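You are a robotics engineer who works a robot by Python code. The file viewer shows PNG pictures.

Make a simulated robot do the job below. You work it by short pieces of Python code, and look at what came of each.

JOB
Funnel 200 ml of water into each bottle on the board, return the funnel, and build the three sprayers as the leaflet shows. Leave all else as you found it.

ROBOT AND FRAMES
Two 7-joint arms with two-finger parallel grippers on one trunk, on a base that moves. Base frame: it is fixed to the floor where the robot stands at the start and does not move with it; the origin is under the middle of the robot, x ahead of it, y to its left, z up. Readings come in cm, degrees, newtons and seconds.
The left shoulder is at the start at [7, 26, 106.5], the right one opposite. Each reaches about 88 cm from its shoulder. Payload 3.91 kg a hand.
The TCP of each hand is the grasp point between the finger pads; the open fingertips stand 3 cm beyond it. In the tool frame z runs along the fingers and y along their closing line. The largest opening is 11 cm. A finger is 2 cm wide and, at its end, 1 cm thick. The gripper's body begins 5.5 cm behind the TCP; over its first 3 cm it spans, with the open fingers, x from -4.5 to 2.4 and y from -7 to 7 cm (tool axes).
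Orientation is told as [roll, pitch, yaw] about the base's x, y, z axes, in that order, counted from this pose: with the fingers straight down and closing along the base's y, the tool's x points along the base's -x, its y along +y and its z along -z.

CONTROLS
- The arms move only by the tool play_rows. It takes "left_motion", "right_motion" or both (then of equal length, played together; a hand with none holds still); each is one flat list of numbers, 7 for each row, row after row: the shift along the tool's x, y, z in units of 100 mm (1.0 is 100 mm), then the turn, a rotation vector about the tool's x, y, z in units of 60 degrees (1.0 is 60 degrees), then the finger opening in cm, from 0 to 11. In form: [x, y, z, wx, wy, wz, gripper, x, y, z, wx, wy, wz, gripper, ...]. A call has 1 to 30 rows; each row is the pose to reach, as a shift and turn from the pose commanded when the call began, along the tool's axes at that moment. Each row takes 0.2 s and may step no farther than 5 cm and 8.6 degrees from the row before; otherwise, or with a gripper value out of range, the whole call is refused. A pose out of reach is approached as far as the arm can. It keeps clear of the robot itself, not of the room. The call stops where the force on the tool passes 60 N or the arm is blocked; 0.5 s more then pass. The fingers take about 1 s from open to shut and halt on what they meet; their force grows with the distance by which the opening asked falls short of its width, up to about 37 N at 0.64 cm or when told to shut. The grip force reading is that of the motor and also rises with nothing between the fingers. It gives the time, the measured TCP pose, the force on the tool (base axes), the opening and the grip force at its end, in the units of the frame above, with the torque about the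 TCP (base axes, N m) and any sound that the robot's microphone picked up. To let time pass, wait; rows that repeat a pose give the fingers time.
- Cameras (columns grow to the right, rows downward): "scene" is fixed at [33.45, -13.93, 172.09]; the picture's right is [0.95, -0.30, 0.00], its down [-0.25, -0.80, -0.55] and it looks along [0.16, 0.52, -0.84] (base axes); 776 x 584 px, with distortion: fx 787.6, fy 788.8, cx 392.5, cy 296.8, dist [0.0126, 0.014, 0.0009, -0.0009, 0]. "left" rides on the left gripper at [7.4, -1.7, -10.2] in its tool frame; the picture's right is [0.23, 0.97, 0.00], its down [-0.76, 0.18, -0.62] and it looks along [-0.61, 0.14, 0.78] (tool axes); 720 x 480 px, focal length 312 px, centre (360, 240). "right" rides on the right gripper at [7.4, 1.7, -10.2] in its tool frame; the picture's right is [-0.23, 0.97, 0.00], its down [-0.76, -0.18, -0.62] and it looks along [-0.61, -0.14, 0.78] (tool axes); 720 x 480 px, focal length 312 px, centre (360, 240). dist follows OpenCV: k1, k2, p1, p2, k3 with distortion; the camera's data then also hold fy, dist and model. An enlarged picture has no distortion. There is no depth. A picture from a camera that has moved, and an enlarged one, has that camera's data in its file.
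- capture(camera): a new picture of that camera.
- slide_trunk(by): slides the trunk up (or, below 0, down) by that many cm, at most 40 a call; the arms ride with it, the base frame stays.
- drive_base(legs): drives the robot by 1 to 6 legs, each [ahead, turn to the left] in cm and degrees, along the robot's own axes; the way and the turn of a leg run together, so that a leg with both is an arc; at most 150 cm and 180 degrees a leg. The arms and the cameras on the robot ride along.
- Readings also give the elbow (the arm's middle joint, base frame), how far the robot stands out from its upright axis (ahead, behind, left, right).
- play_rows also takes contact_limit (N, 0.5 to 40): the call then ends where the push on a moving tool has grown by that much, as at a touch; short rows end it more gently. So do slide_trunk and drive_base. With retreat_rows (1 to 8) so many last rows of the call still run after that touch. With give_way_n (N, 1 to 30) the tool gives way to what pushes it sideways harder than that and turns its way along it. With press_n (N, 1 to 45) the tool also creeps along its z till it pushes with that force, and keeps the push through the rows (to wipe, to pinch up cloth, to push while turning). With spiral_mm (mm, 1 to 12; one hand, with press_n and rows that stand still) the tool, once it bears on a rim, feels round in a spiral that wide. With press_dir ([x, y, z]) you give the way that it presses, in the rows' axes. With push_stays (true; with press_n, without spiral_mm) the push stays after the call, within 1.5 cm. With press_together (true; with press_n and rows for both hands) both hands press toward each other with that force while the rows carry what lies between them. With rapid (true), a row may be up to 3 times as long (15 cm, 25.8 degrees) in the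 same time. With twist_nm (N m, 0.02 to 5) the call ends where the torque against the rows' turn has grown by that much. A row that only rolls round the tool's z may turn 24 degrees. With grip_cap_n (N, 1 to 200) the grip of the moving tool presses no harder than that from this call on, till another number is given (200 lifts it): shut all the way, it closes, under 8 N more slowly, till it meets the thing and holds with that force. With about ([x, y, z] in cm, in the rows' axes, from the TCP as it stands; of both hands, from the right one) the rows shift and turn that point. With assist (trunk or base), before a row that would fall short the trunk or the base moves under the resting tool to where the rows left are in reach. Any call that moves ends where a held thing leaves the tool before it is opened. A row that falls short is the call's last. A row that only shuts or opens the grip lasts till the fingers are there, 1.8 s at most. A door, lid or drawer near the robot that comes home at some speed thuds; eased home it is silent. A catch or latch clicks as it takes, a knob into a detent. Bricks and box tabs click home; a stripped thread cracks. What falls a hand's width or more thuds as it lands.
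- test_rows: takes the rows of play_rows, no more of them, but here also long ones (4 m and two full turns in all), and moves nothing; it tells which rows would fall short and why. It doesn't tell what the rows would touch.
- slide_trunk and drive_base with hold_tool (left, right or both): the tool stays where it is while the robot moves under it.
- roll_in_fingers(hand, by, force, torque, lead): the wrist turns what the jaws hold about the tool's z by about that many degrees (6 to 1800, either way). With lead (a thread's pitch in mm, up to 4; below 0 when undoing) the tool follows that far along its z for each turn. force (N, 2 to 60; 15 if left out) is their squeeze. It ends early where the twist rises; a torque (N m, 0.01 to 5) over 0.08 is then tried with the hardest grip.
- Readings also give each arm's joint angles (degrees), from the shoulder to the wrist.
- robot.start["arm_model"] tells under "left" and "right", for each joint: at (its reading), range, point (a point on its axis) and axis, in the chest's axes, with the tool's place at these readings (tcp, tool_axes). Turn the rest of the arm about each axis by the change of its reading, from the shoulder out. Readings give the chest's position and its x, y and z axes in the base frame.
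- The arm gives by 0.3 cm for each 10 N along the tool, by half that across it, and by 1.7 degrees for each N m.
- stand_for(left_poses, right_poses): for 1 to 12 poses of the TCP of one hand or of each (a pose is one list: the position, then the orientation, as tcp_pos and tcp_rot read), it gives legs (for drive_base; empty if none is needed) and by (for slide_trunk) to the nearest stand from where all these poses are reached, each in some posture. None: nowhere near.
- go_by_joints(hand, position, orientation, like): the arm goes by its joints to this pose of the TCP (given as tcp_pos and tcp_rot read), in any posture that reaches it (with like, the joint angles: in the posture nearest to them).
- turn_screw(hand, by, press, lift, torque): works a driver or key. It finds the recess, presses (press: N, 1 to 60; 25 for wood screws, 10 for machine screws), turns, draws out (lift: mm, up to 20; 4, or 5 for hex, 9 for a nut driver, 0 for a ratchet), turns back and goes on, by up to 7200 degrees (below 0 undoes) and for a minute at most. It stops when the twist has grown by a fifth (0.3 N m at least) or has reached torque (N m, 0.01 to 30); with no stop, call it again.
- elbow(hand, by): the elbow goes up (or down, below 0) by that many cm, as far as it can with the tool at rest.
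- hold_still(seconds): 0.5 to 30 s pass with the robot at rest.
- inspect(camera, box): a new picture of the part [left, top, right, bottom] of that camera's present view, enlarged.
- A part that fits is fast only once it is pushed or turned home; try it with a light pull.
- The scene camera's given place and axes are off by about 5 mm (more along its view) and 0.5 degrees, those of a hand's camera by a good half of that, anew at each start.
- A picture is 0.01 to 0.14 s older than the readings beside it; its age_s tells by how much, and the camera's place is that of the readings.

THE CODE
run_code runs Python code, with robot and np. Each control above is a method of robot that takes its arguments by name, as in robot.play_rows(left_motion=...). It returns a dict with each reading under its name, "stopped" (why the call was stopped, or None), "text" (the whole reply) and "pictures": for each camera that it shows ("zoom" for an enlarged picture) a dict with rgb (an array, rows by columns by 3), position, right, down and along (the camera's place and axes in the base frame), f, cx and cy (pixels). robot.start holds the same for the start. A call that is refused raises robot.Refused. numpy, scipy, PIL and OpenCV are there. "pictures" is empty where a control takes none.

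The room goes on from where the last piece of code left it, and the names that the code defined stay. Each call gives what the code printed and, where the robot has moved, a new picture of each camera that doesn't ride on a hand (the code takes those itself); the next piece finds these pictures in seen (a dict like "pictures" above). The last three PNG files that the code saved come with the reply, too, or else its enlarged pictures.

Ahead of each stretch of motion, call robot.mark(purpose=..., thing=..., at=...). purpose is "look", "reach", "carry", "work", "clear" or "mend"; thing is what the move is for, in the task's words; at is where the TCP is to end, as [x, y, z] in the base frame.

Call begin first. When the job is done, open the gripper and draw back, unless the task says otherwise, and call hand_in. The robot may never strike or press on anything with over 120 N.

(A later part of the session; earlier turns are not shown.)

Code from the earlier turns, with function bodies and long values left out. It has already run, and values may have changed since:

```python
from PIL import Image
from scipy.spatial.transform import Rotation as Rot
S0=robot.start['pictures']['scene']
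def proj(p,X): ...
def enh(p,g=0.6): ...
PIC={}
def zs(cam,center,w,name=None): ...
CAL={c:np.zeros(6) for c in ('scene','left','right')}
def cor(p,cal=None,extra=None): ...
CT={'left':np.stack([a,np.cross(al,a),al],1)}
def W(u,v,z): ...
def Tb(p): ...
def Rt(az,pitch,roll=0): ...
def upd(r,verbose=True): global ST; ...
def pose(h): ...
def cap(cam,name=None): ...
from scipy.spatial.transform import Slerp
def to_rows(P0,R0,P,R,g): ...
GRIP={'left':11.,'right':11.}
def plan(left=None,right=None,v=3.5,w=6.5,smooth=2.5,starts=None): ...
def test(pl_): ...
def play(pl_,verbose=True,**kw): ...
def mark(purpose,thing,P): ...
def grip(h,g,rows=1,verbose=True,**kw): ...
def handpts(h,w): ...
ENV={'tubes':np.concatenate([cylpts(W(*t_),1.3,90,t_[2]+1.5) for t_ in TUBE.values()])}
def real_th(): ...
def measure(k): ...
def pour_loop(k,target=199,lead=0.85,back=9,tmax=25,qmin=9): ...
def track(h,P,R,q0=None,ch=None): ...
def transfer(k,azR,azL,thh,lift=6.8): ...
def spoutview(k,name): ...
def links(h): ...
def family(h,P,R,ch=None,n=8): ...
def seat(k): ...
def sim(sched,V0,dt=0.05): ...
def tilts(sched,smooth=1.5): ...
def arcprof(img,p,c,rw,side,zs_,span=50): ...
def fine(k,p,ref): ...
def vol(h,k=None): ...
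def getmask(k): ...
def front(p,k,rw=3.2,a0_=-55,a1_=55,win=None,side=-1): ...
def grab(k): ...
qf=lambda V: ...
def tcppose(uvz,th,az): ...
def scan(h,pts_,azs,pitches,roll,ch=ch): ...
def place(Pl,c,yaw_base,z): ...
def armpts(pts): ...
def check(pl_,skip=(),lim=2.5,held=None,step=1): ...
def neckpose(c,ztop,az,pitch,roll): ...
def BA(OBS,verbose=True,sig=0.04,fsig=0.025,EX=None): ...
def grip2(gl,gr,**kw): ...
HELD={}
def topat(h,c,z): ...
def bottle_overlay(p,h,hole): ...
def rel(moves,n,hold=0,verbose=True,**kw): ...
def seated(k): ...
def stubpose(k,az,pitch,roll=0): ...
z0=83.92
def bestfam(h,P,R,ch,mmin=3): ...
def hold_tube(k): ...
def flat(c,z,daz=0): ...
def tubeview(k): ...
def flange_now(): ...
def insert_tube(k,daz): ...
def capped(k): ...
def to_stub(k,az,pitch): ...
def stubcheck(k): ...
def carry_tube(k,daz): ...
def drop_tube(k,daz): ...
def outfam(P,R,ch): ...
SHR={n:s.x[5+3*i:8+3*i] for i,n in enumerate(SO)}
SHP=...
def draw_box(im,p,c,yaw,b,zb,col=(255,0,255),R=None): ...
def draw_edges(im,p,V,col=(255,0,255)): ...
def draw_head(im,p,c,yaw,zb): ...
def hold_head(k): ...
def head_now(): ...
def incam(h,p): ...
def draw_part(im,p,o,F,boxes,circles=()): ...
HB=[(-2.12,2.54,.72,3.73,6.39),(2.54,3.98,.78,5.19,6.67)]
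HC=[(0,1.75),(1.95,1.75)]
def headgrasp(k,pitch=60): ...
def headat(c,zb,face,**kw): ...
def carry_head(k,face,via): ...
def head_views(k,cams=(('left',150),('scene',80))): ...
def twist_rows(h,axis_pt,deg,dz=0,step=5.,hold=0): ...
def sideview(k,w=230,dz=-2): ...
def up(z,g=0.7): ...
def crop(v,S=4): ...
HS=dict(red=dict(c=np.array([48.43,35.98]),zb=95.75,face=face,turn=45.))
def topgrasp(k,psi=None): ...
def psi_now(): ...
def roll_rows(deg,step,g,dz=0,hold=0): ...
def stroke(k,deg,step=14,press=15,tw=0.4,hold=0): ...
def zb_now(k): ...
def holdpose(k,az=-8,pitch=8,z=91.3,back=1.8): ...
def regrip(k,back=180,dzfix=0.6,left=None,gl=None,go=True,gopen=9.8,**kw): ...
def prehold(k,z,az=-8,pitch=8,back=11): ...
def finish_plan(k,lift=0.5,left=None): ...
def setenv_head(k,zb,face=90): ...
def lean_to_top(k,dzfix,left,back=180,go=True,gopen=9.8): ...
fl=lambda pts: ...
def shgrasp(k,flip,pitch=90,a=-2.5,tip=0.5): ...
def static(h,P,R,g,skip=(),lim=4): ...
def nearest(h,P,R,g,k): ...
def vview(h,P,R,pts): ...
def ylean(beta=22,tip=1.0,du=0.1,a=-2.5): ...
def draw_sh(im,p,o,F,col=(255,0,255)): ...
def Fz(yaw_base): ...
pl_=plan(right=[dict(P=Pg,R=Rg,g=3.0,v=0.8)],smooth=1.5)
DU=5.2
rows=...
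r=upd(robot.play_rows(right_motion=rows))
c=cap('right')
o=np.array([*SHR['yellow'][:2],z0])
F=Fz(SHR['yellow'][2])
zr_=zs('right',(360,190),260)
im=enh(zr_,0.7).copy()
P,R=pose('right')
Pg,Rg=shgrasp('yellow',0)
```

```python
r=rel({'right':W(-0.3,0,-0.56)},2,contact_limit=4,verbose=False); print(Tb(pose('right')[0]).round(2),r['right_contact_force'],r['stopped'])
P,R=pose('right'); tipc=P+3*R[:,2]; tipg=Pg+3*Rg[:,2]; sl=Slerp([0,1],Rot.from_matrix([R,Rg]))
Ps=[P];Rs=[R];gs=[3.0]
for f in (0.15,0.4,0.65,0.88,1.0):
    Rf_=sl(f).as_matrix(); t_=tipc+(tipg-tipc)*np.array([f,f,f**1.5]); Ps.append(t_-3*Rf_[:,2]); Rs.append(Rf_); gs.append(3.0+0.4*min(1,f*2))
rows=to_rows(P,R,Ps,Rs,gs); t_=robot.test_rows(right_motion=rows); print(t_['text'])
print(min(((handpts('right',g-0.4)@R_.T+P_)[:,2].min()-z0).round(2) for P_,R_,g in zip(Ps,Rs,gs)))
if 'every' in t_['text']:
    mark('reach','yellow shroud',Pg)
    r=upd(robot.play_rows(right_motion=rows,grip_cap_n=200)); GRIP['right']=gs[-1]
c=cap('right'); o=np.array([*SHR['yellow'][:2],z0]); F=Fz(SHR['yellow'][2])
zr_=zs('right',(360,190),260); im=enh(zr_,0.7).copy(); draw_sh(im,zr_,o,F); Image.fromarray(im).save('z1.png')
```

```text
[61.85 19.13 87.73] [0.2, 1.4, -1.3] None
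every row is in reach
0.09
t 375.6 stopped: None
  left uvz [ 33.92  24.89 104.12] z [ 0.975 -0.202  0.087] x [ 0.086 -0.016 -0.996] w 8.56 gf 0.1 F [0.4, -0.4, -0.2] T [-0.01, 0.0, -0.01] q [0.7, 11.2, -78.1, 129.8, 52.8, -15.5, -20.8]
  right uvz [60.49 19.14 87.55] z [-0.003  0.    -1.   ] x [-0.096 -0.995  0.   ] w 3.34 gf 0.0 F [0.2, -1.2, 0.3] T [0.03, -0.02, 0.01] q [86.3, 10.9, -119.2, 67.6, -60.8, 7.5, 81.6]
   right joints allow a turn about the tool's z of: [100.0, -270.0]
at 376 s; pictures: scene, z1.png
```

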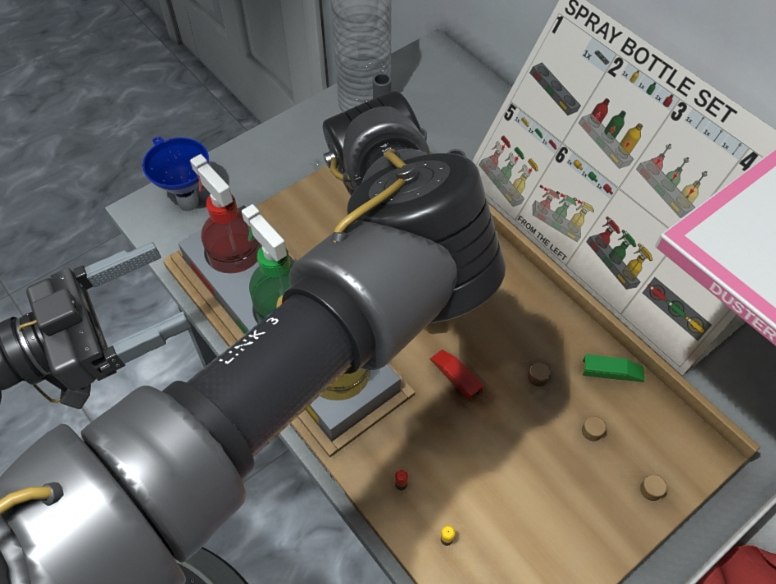

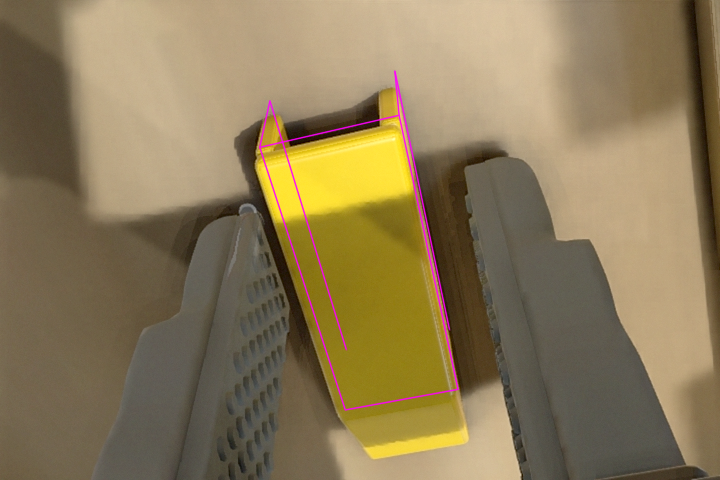

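```python
r=grip('right',0)
c=cap('right'); zr_=zs('right',(360,190),260,'r_ysh'); Image.fromarray(enh(zr_,0.7)).save('z1.png')
c=cap('left','l_park1'); 
za=zs('left',proj(cor(c),W(48.45,13.5,104)),130,'l_yhead'); Image.fromarray(up(za)).save('z2.png')
zb_=zs('scene',proj(cor(S0),W(48.45,25,102)),200,'s_heads'); Image.fromarray(enh(zb_,0.8)).save('z3.png')
```

```text
t 379.1 stopped: None
  left uvz [ 33.91  24.9  104.12] z [ 0.975 -0.202  0.087] x [ 0.086 -0.016 -0.996] w 8.56 gf 0.1 F [0.8, -0.8, 0.6] T [-0.01, -0.02, -0.03] q [0.6, 11.2, -78.1, 129.8, 52.8, -15.5, -20.8]
  right uvz [60.64 19.26 87.59] z [-0.002  0.    -1.   ] x [-0.096 -0.995  0.   ] w 2.12 gf 37.0 F [0.1, 0.3, 1.0] T [0.01, 0.01, 0.03] q [86.3, 10.8, -119.2, 67.6, -60.9, 7.6, 81.7]
   right joints allow a turn about the tool's z of: [100.0, -270.0]
at 380 s; pictures: scene, z1.png, z2.png, z3.png
```

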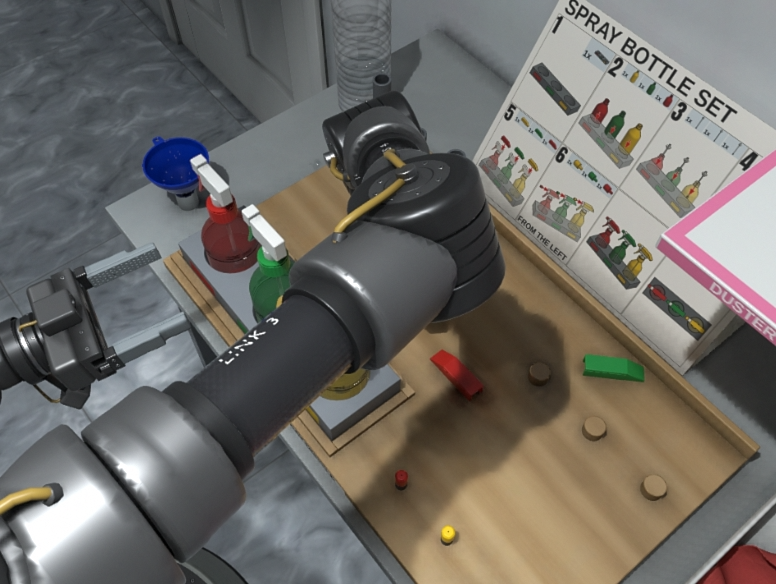

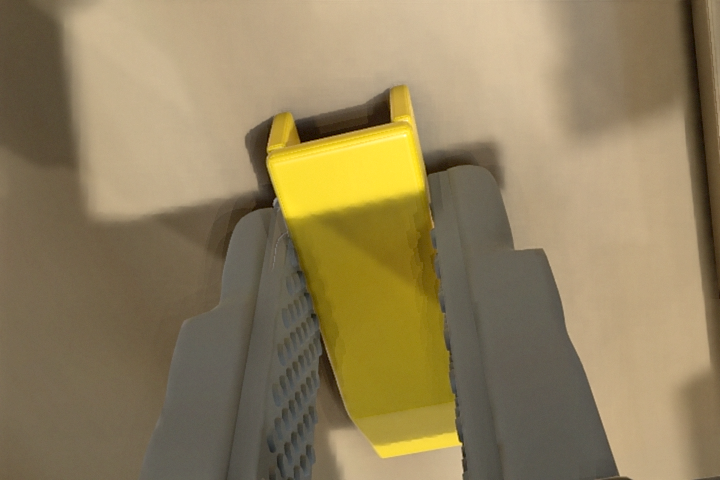

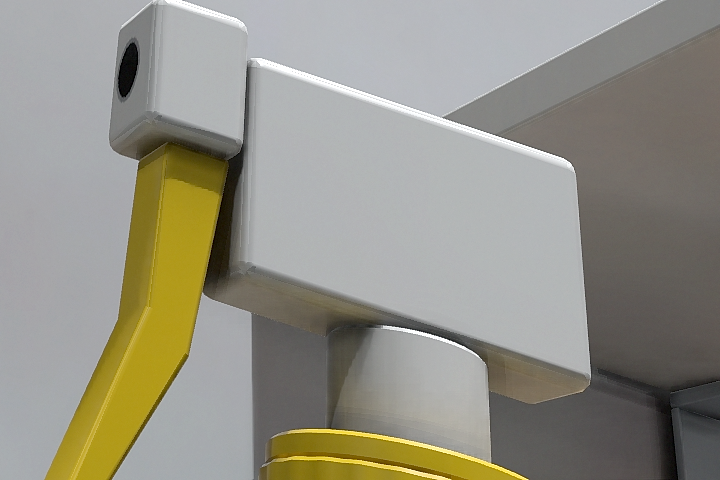

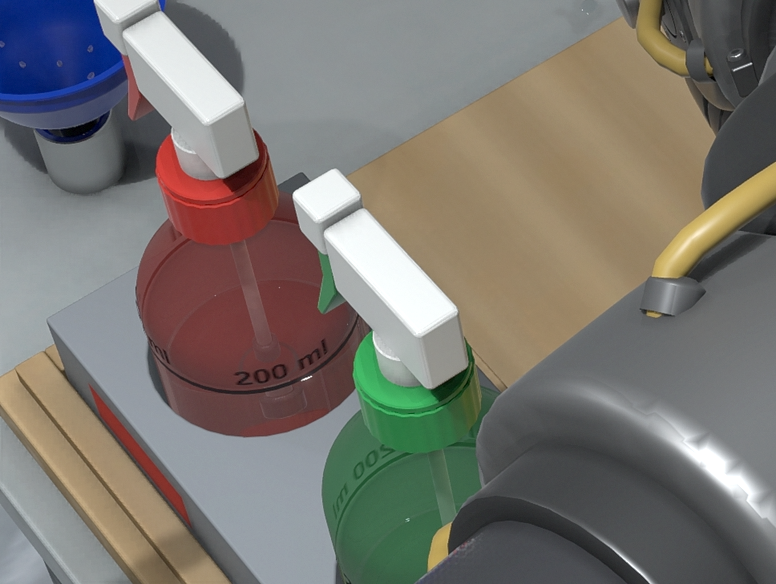

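```python
def tray(h,p,u,v):
    q=incam(h,p); d=q['along']+q['right']*(u-q['cx'])/q['f']+q['down']*(v-q['cy'])/q['f']; return q['position'],d/np.linalg.norm(d)
def tplane(h,p,u,v,n,dd):
    o,d=tray(h,p,u,v); n=np.array(n,float); return o+d*(dd-o@n)/(d@n)
zp=PIC['r_ysh']
for nm,(u_,v_),zz in (('topL',(267,158),1.84),('topR',(412,123),1.84),('botL',(274,114),3.65),('botR',(408,85),3.65),('botLi',(292,111),3.65),('botRi',(390,88),3.65),('rearL',(351,421),1.84),('rearR',(456,402),1.84)):
    print(nm,tplane('right',zp,u_,v_,[0,0,1],zz).round(2))
# heads as they stand, from the scene and the left camera
def ov(z,k,c=None,zb=None,face=90):
    c=HS[k]['c'] if c is None else c; zb=HS[k]['zbf'] if zb is None else zb
    im=enh(z,0.8).copy(); draw_part(im,z,W(c[0],c[1],zb),Fz(face+21.1),HB,HC); return im
HS['yellow']['c']=np.array([48.48,12.84]); HS['green']['c']=np.array([48.38,24.46]); HS['red']['c']=np.array([48.52,35.95])
Image.fromarray(ov(PIC['l_yhead'],'yellow')[::-1,::-1]).save('z1.png')
z=PIC['s_heads']; im=ov(z,'green'); draw_part(im,z,W(*HS['red']['c'],HS['red']['zbf']),Fz(111.1),HB,HC); Image.fromarray(im).save('z2.png')
print({k:HS[k]['zbf'] for k in HS})
```

```text
topL [ 2.45 -0.85  1.84]
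topR [2.49 1.34 1.84]
botL [ 2.42 -0.9   3.65]
botR [2.39 1.34 3.65]
botLi [ 2.4  -0.6   3.65]
botRi [2.4  1.05 3.65]
rearL [-2.86 -0.85  1.84]
rearR [-2.85  1.12  1.84]
{'red': 95.29, 'green': np.float64(97.3408), 'yellow': np.float64(99.20435555555555)}
at 380 s; pictures: z1.png, z2.png
```

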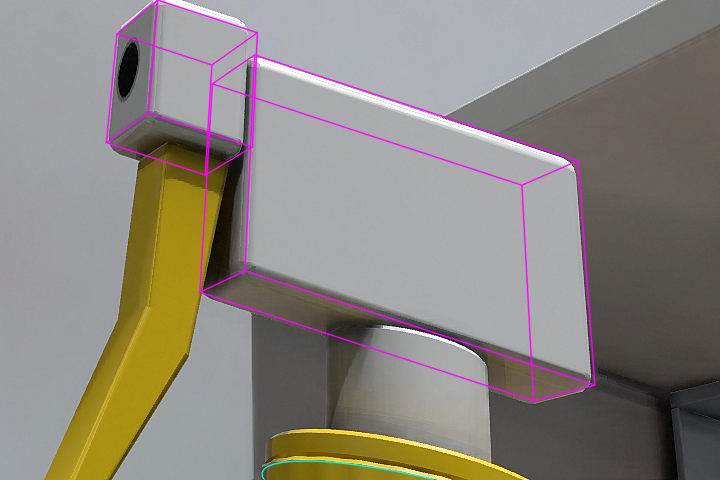

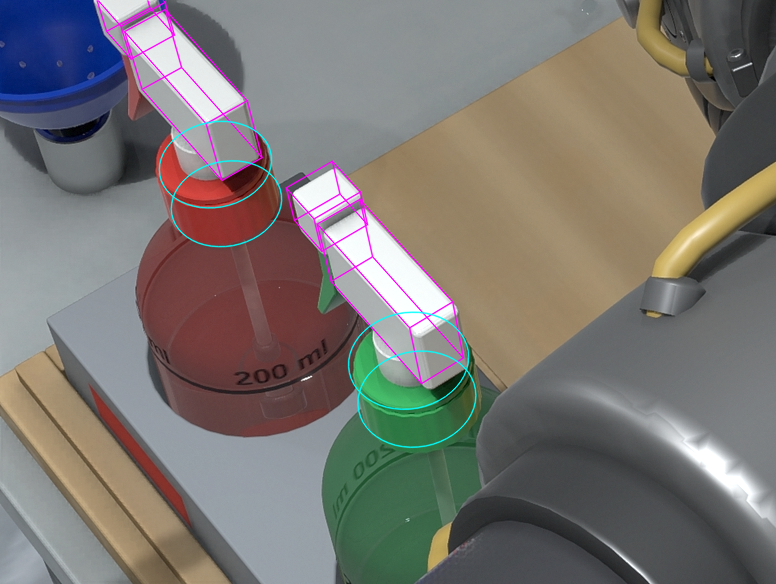

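```python
print(list(PIC.keys()))
Image.fromarray(enh(zs('scene',(512,168),110),0.9)).save('z1.png')
Image.fromarray(enh(zs('scene',(620,250),100),0.9)).save('z2.png')
Image.fromarray(enh(zs('scene',(565,212),100),0.9)).save('z3.png')
```

```text
['l0a', 'l0b', 'l0c', 's0a', 's0b', 'r0a', 's_red', 's_green', 's_yel', 's_tubes', 's_tubes2', 's_water', 's_fun', 's_hy', 's_hr', 's_hg', 's_sy', 's_sr', 's_sg', 's_nr', 'L1', 'R1', 'r1d', 'r1h', 'r1n', 'r1t', 'r1f', 'l1f', 's_d', 'r0n', 'L2', 'R2', 'l2w', 'r2f', 'l2l', 'L3', 'R3', 's_sp', 'r3f', 'l3w', 'L4', 'L5', 'R5', 'red_empty', 'green_empty', 'R6', 'L6', 'yellow_empty', 'L7', 'R7', 'l7s', 'R8', 'l9', 'r9', 'l9a', 'l9b', 'r9a', 'r9b', 'L10', 'R10', 'l11', 'r11', 'l12', 'l13', 's_rg', 's_3', 'r14', 'L14', 'l14r', 'r15', 'r_preyh', 'r_gshroud', 'yneck', 'l_park0', 'r_ysh', 'l_park1', 'l_yhead', 's_heads']
at 384 s; pictures: z1.png, z2.png, z3.png
```

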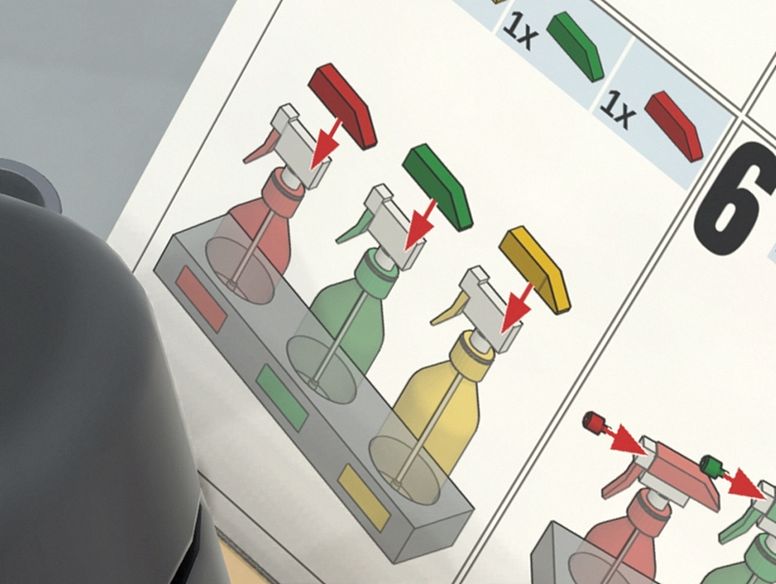

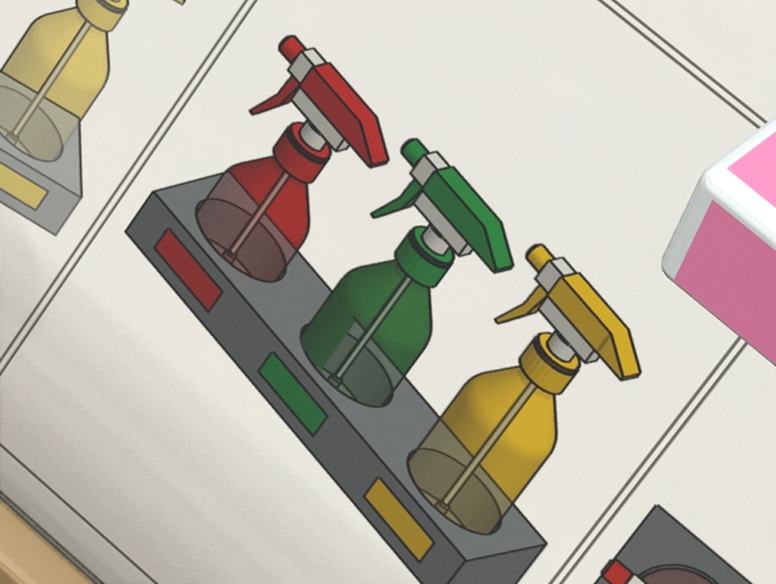

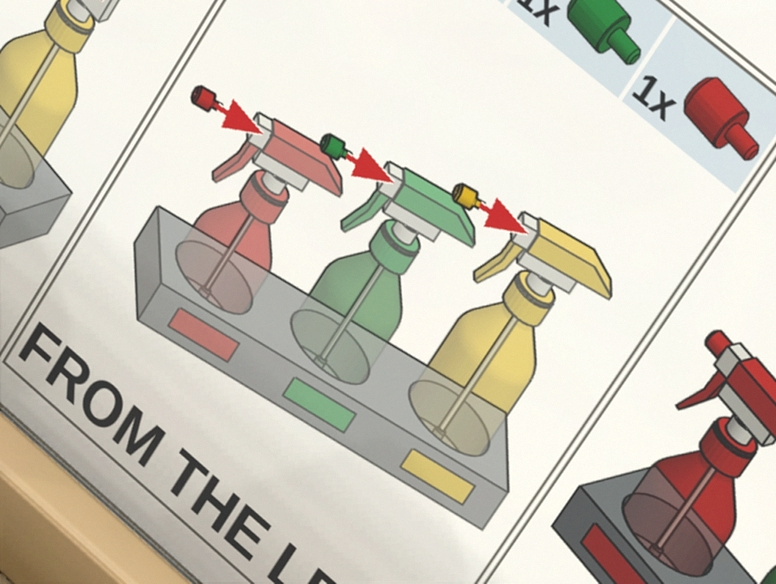

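```python
print(CAL)
def incam(h,p):
    q=dict(p); q['position']=np.array([7.4,-1.7 if h=='left' else 1.7,-10.2]); q['right'],q['down'],q['along']=CT[h].T; q['cam']=h; return cor(q)
for nm,(u_,v_),zz in (('topL',(267,158),1.84),('topR',(412,123),1.84),('botL',(274,114),3.65),('botR',(408,85),3.65),('botLi',(292,111),3.65),('botRi',(390,88),3.65),('rearL',(351,421),1.84),('rearR',(456,402),1.84)):
    print(nm,tplane('right',zp,u_,v_,[0,0,1],zz).round(2))
# the same from the reported camera place
P,R=pose('right'); print(R.T@(np.array(zp['position'])-P))
```

```text
{'scene': array([-0.06027498,  0.07220769,  0.0143108 , -0.53074695,  0.22791397,
        0.07110253]), 'left': array([-0.0404542 , -0.0752658 ,  0.67162028, -0.08503437,  0.02466979,
       -0.18310903]), 'right': array([-0.20559101,  0.03944408,  0.38445957,  0.00295256,  0.02371145,
        0.03928488]), 'none': array([0., 0., 0., 0., 0., 0.])}
topL [ 2.35 -1.05  1.84]
topR [2.38 1.09 1.84]
botL [ 2.3  -1.1   3.65]
botR [2.27 1.1  3.65]
botLi [ 2.28 -0.8   3.65]
botRi [2.29 0.81 3.65]
rearL [-2.84 -1.04  1.84]
rearR [-2.83  0.88  1.84]
[  7.31871892   1.84326069 -10.2367985 ]
at 384 s; pictures: none, as the robot has not moved
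```

```python
def hold_sh(k,xf,zbot,sign=1,pitch=90):
    up_=np.array([0,0,-1.]); fw=np.array([sign*1.,0,0])
    HELD['right']=dict(k=k,o=np.array([xf,0,zbot]),F=np.stack([fw,np.cross(up_,fw),up_],1))
def shat(k,dz,a=2.47,face=None,c=None,**kw):
    """TCP pose with the held shroud dz above its seat on head k"""
    face=HS[k].get('f',90) if face is None else face; c=HS[k]['c'] if c is None else c
    return headat(c+a*np.array([np.cos(np.radians(face)),np.sin(np.radians(face))]),HS[k]['zbf']+4.83+dz,face,**kw)
def heldpts(): return SHP@HELD['right']['F'].T+HELD['right']['o']
hold_sh('yellow',2.33,3.65)
P,R=pose('right')
wps=[dict(P=P+W(0.5,0,5),R=Rt(-85,90,180),v=2.0,w=8),dict(P=W(61,18,103),R=Rt(-20,90,180),w=8),dict(P=W(56,15,112.5),R=Rt(50,90,180),w=8),shat('yellow',4.3,w=8),shat('yellow',2.45,v=1.2)]
pl_=plan(right=wps,smooth=3); res=check(pl_,skip=('shroud_yellow',),held={'right':heldpts(),'right_w':2.1},lim=4); t_=test(pl_)
```

```text
clear {'rh-green': (2.1, 1), 'rh-yellow': (3.2, 2), 'rh-holder': (3.7, 0), 'rh-table': (0.7, 0), 'rh-head_green': (3.7, 3), 'rh-head_yellow': (1.7, 28), 'rheld-head_yellow': (0.7, 28)}
   right margin [38. 34. 11. 24. 22. 87. 91.] end q [ 130.   18. -136.  120.  -45.   19.  -70.] elbow [ 44.  -6. 151.]
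29 rows: right hand would fall short: row 26, 27, 28, 29 (row 26: joint 5, 7 at its end (1 is at the shoulder); short by 0.4 cm and 114.0 degrees; another posture of the arm reaches the last pose; with assist the robot looks for a place from which the rows are in reach)
at 386 s; pictures: scene
```

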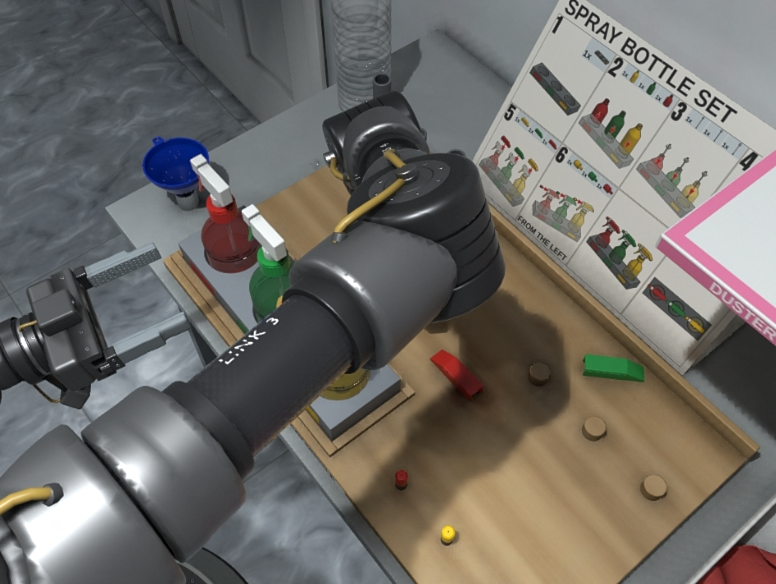

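```python
_to_rows0=to_rows
def to_rows(P0,R0_,Ps,Rs,gs):
    rows=np.array(_to_rows0(P0,R0_,Ps,Rs,gs),float).reshape(-1,7); prev=np.zeros(3)
    for r_ in rows:
        w=r_[3:6]*60; a=np.linalg.norm(w)
        if a>90:
            alt=w*(a-360)/a
            if np.linalg.norm(alt-prev)<np.linalg.norm(w-prev): w=alt
        r_[3:6]=w/60; prev=w
    return [float(x) for x in rows.ravel()]
t_=test(pl_)
```

```text
29 rows: every row is in reach
at 389 s; pictures: scene
```

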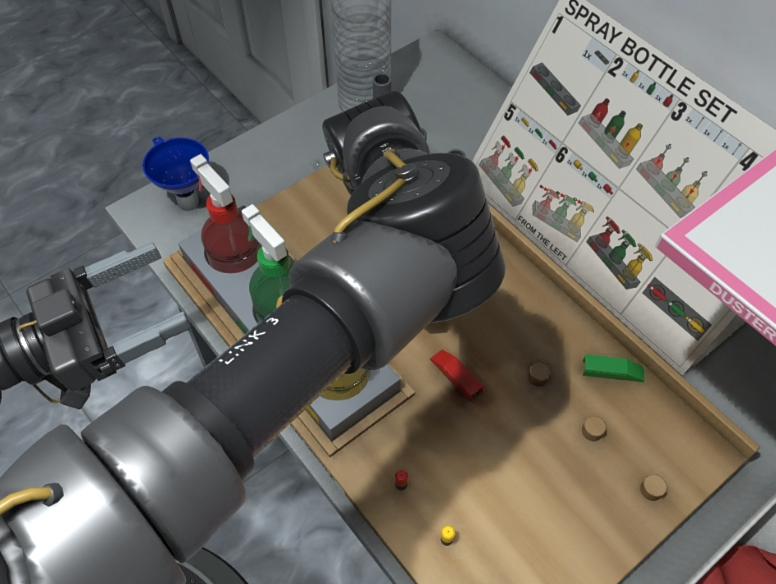

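```python
mark('carry','yellow shroud',shat('yellow',0)['P'])
r=play(pl_); del ENV['shroud_yellow']
def sh_views(k,wr=200):
    o,F=head_now(); print('shroud origin',Tb(o).round(2),'face',np.degrees(np.arctan2(Tb(F[:,0])[1],Tb(F[:,0])[0])).round(1),'up',Tb(F[:,2]).round(3))
    ho=W(*HS[k]['c'],HS[k]['zbf']); HF=Fz(HS[k].get('f',90)+21.1)
    c=cap('right'); z=zs('right',proj(cor(c),ho+HF@np.array([1.5,0,6.5])),wr,'r_sh'); im=enh(z,0.8).copy(); draw_part(im,z,ho,HF,HB,[]); draw_sh(im,z,o,F,(0,200,255)); Image.fromarray(np.vstack([enh(z,0.8),im])).save('z1.png')
    c=cap('left'); z=zs('left',proj(cor(c),ho+HF@np.array([0,0,6.5])),150,'l_sh'); im=enh(z,0.8).copy(); draw_part(im,z,ho,HF,HB,[]); draw_sh(im,z,o,F,(0,200,255)); Image.fromarray(im[::-1,::-1]).save('z2.png')
sh_views('yellow')
```

```text
t 395.3 stopped: None
  left uvz [ 33.9   24.88 104.13] z [ 0.975 -0.204  0.085] x [ 0.084 -0.016 -0.996] w 8.56 gf 0.0 F [-0.4, 0.4, 0.2] T [-0.02, 0.02, -0.01] q [0.6, 11.2, -78.1, 129.9, 52.8, -15.6, -21.0]
  right uvz [ 48.51  13.06 110.1 ] z [-0.002  0.    -1.   ] x [ 0.003  1.    -0.   ] w 2.12 gf 36.7 F [0.0, 0.2, -0.4] T [0.0, -0.02, -0.02] q [123.5, 22.9, -124.3, 119.3, -58.0, 17.5, -71.2]
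   right joints allow a turn about the tool's z of: [240.0, -100.0]
  err right [ 0.03  0.08 -0.03] [ 0.   0.1 -0.2]
shroud origin [ 48.51  15.39 106.45] face 89.8 up [ 0.002 -0.     1.   ]
at 396 s; pictures: scene, z1.png, z2.png
```

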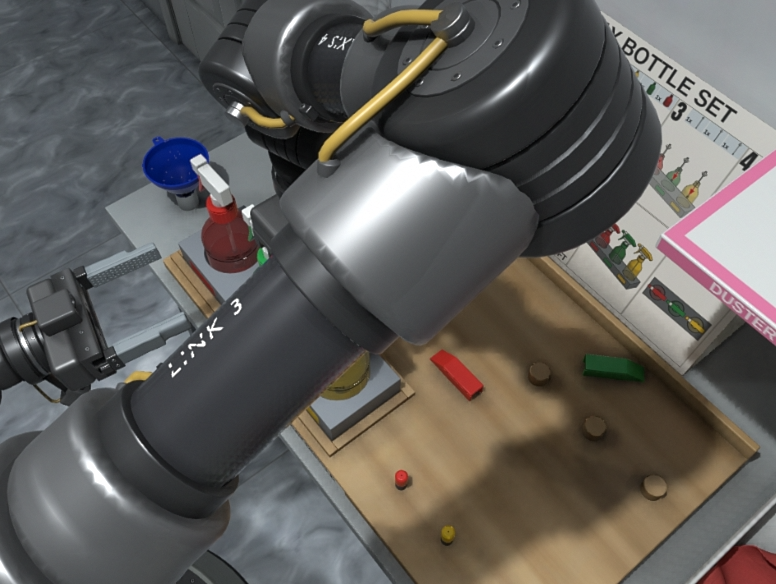

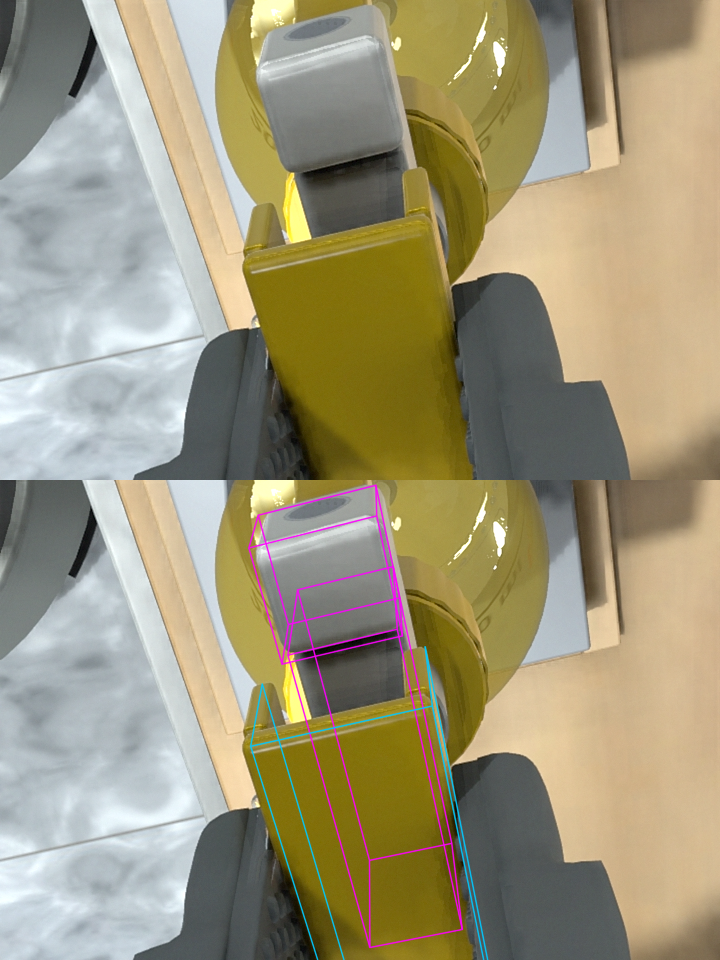

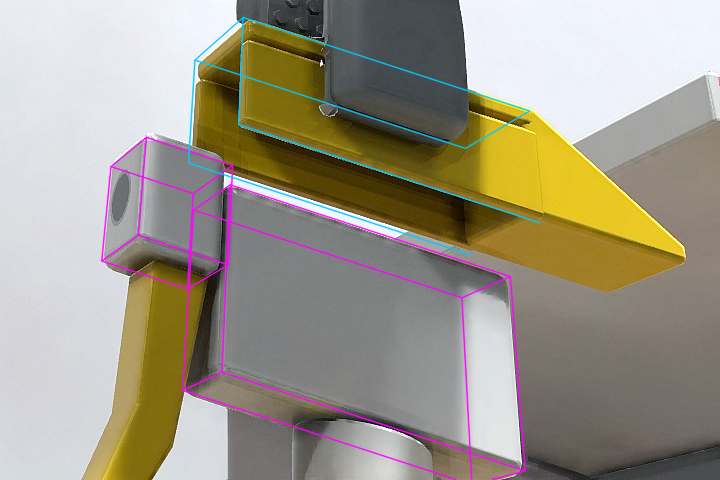

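```python
def onu(p,x,y,u,flip=True):
    if flip: x,y=719-x,479-y
    q=cor(p); d=q['along']+q['right']*(x-q['cx'])/q['f']+q['down']*(y-q['cy'])/q['f']; o=Tb(q['position']); d=Tb(d); return o+d*(u-o[0])/d[0]
z=PIC['l_sh']; uc=48.51
for nm,(x,y),u in (('wall front bot',(240,126),uc-1.09),('wall rear bot',(541,219),uc-1.09),('far wall front bot',(196,150),uc+1.09),('cavity rear far',(467,245),uc+0.81),('tail near',(686,262),uc-1.09),('tail far',(610,291),uc+1.09),
   ('body top front',(228,186),uc-0.72),('body top rear',(512,278),uc-0.72),('body bot front',(222,372),uc-0.72),('body bot rear',(525,470),uc-0.72),('nose rear',(223,200),uc-0.78),('nose front',(143,190),uc-0.78),('nose top',(185,145),uc-0.78)):
    print(nm,onu(z,x,y,u).round(2))
zr_=PIC['r_sh']; P,R=pose('right'); zt=P[2]-(HS['yellow']['zbf']+6.67); print(zt)
for nm,(u_,v_),zz in (('nose FL',(257,68),zt),('nose FR',(381,36),zt),('nose RL',(283,174),zt),('nose RR',(400,148),zt),('body FL',(294,176),zt+.28),('body FR',(405,151),zt+.28),('wall Li',(274,203),3.65),('wall Ri',(403,172),3.65),('wall Lo',(251,207),3.65),('wall Ro',(426,168),3.65)):
    print(nm,tplane('right',zr_,u_,v_,[0,0,1],zz).round(2))
zq=zs('right',(352,130),90); Image.fromarray(enh(zq,0.6)).save('z1.png'); PIC['r_sh2']=zq
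```

```text
wall front bot [ 47.42  15.4  106.4 ]
wall rear bot [ 47.42  10.32 106.49]
far wall front bot [ 49.6   15.23 106.73]
cavity rear far [ 49.32  10.49 106.51]
tail near [ 47.42   7.85 106.56]
tail far [ 49.6    7.73 106.64]
body top front [ 47.79  15.39 105.57]
body top rear [ 47.79  10.67 105.59]
body bot front [ 47.79  15.36 102.94]
body bot rear [ 47.79  10.69 102.95]
nose rear [ 47.73  15.49 105.31]
nose front [ 47.73  16.78 105.07]
nose top [ 47.73  16.16 105.96]
4.225644444444441
nose FL [ 3.71 -0.66  4.23]
nose FR [3.72 0.87 4.23]
nose RL [ 2.4  -0.7   4.23]
nose RR [2.38 0.81 4.23]
body FL [ 2.25 -0.61  4.51]
body FR [2.24 0.85 4.51]
wall Li [ 2.27 -0.82  3.65]
wall Ri [2.29 0.81 3.65]
wall Lo [ 2.29 -1.11  3.65]
wall Ro [2.27 1.1  3.65]
at 399 s; pictures: z1.png
```

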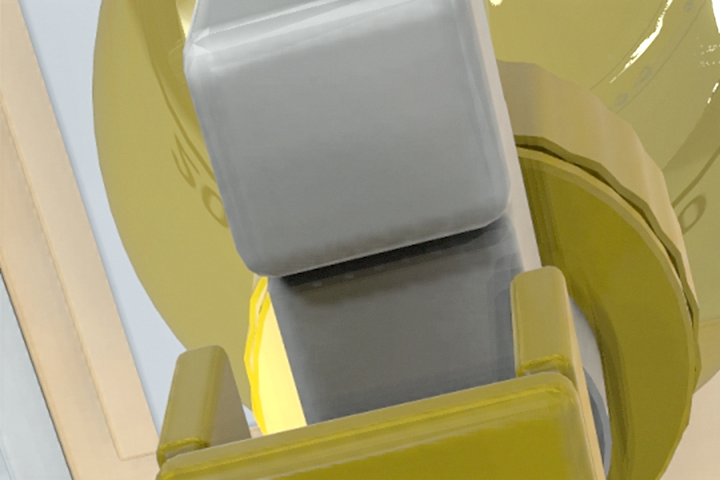

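```python
R=pose('right')[1]; rows=[]
for d in [W(0.1,0.02,-0.3)]+[W(0.1,0.02,-0.3-0.3*i) for i in range(1,10)]: rows+=[*map(float,R.T@d/10),0,0,0,0]
r=upd(robot.play_rows(right_motion=rows,contact_limit=8))
print(r['text'][-300:])
o,F=head_now(); print('above seat',round(Tb(o)[2]-HS['yellow']['zbf']-4.83,2))
sh_views('yellow')
```

```text
t 403.0 stopped: stopped in row 6 (right hand): the force on the tool changed by as much as was asked; the commanded pose now lies on the row's line, as far along as the tool got
  left uvz [ 33.86  24.88 104.01] z [ 0.975 -0.202  0.087] x [ 0.086 -0.016 -0.996] w 8.56 gf 0.2 F [-1.2, -0.3, -0.3] T [0.03, 0.04, 0.01] q [0.7, 11.2, -78.1, 129.9, 52.8, -15.7, -21.0]
  right uvz [ 48.45  13.09 109.25] z [ 0.  0. -1.] x [0.003 1.    0.   ] w 2.12 gf 36.3 F [0.5, -0.8, -0.1] T [0.0, -0.02, -0.02] q [122.3, 22.8, -124.5, 119.2, -57.9, 16.3, -71.3]
   right joints allow a turn about the tool's z of: [240.0, -100.0] / stopped in row 6 (right hand): the force on the tool changed by as much as was asked; the commanded pose now lies on the row's line, as far along as the tool got
 37.9, 45.8]
chest position: [-7.18, 15.77, 128.9]
chest axes: [[0.7917, 0.6109, 0.0003], [-0.6109, 0.7917, 0.0], [-0.0003, -0.0002, 1.0]]
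stopped in row 6 (right hand): the force on the tool changed by as much as was asked; the commanded pose now lies on the row's line, as far along as the tool got
above seat 1.57
shroud origin [ 48.46  15.42 105.6 ] face 89.8 up [0. 0. 1.]
at 404 s; pictures: scene, z1.png, z2.png
```

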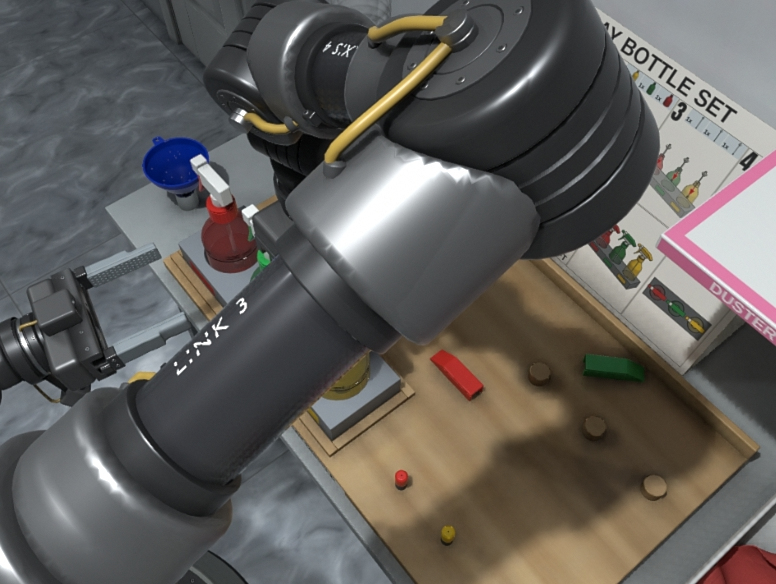

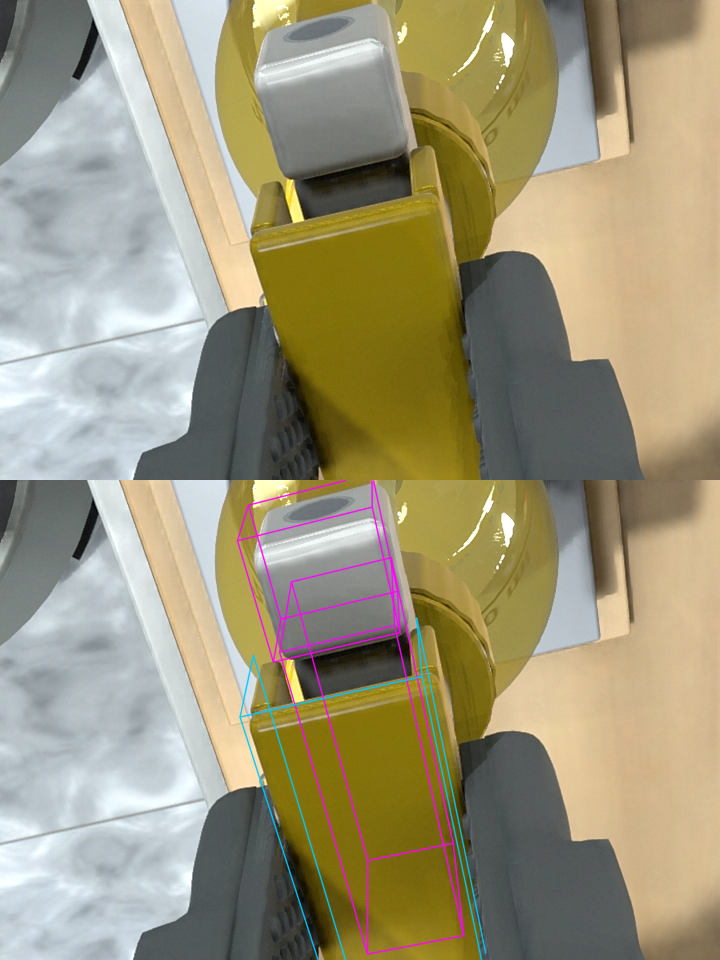

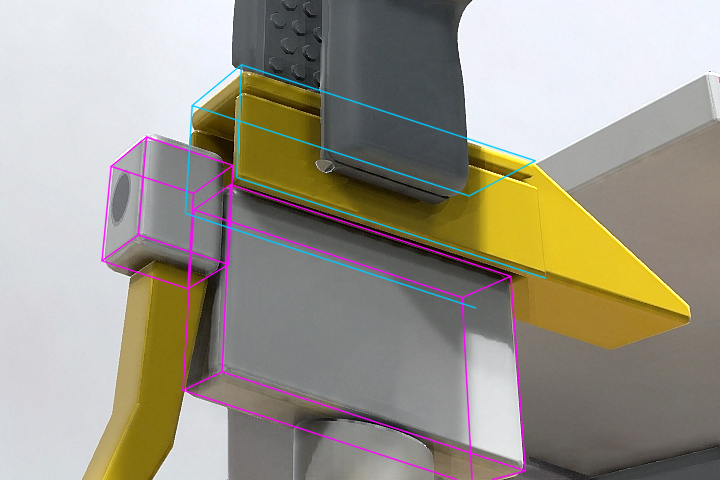

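```python
zq=zs('right',(352,135),80); Image.fromarray(enh(zq,0.55)).save('z1.png'); PIC['r_sh3']=zq
c=cap('left'); z=zs('left',proj(cor(c),W(48.4,11.0,105.6)),80); Image.fromarray(up(z,0.6)).save('z2.png')
```

```text
at 407 s; pictures: z1.png, z2.png
```

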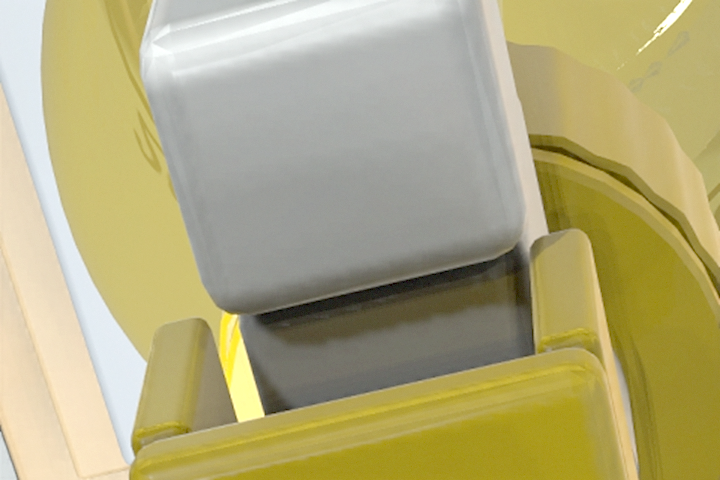

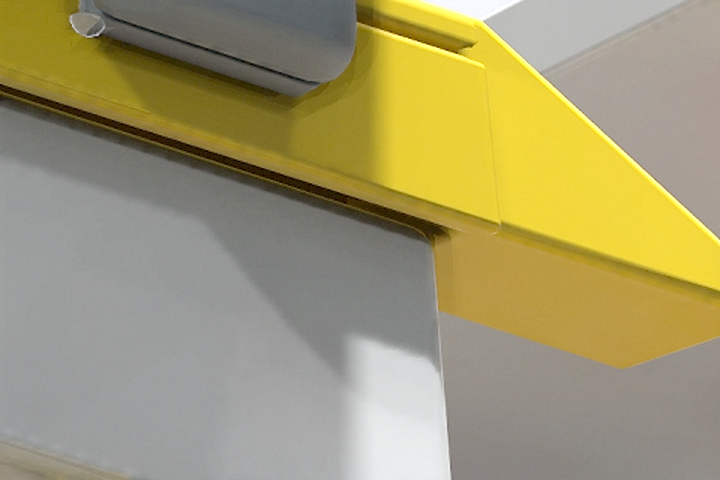

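```python
R=pose('right')[1]; rows=[]
for d in [W(0.085,0.0,0.03)]+[W(0.085,0.0,-0.3*i) for i in range(1,8)]: rows+=[*map(float,R.T@d/10),0,0,0,0]
r=upd(robot.play_rows(right_motion=rows,contact_limit=8))
print([l for l in r['text'].split('\n') if 'sound' in l or 'click' in l or 'hear' in l])
o,F=head_now(); print('above seat',round(Tb(o)[2]-HS['yellow']['zbf']-4.83,2))
sh_views('yellow')
```

```text
t 411.7 stopped: stopped in row 8 (right hand): the force on the tool changed by as much as was asked; the commanded pose now lies on the row's line, as far along as the tool got
  left uvz [ 33.89  24.89 103.99] z [ 0.975 -0.202  0.087] x [ 0.086 -0.016 -0.996] w 8.56 gf 0.1 F [-0.5, 0.3, -0.2] T [-0.02, -0.01, 0.03] q [0.7, 11.2, -78.1, 129.9, 52.8, -15.7, -21.0]
  right uvz [ 48.67  13.1  107.9 ] z [-0.002  0.002 -1.   ] x [0.003 1.    0.002] w 2.12 gf 36.8 F [-0.6, 0.2, 1.1] T [0.04, 0.03, 0.0] q [120.5, 22.7, -124.8, 118.9, -57.7, 14.5, -71.5]
   right joints allow a turn about the tool's z of: [240.0, -100.0] / heard: snap / stopped in row 8 (right hand): the force on the tool changed by as much as was asked; the commanded pose now lies on the row's line, as far along as the tool got
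['heard: snap']
above seat 0.22
shroud origin [ 48.67  15.43 104.25] face 89.8 up [ 0.002 -0.002  1.   ]
at 413 s; pictures: scene, z1.png, z2.png
```

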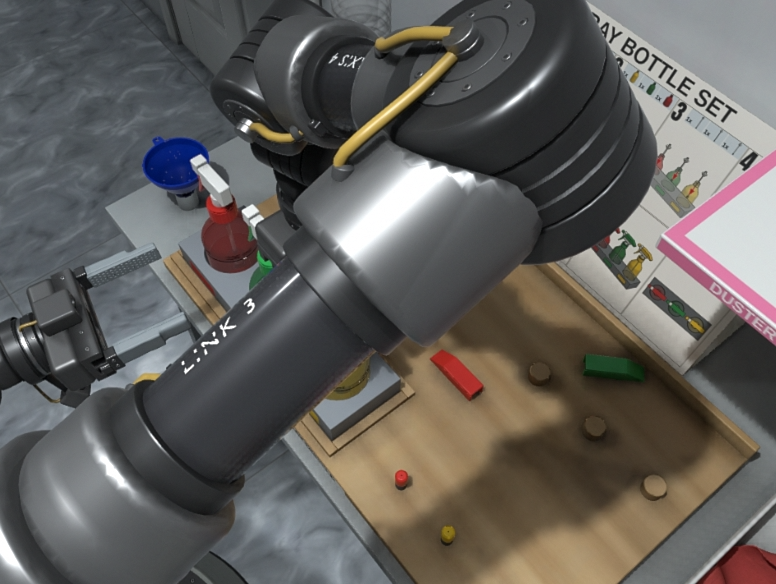

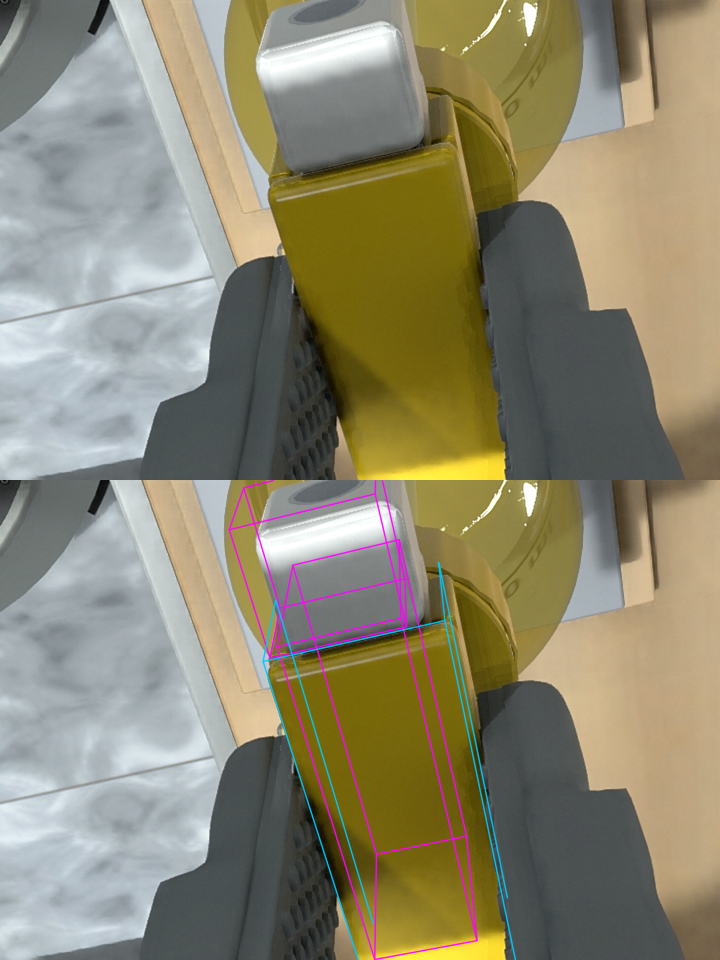

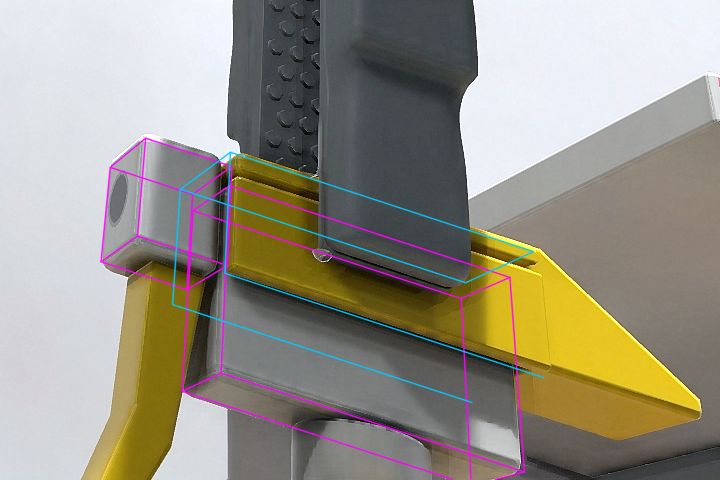

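```python
def heard(r): return [l for l in r['text'].split('\n') if 'heard' in l]
def press_pull(k,dn=0.65,upz=0.55):
    mark('work',k+' shroud',pose('right')[0])
    za=pose('right')[0][2]
    r=rel({'right':[0,0,-dn]},2,hold=1,verbose=False); print('press dz',round(pose('right')[0][2]-za,2),r['right_contact_force'],heard(r),r['stopped'])
    r=rel({'right':[0,0,dn+upz]},3,hold=2,verbose=False); print('pull dz',round(pose('right')[0][2]-za,2),r['right_contact_force'],r.get('right_mean force'),heard(r),r['stopped'])
    return r
r=press_pull('yellow')
sh_views('yellow')
```

```text
press dz 0.0 [2.4, -2.1, 18.3] [] None
pull dz 0.38 [-0.5, -0.1, -3.0] [-0.32, -0.29, -2.43] [] None
shroud origin [ 48.61  15.35 104.63] face 89.7 up [0.002 0.002 1.   ]
at 416 s; pictures: scene, z1.png, z2.png
```

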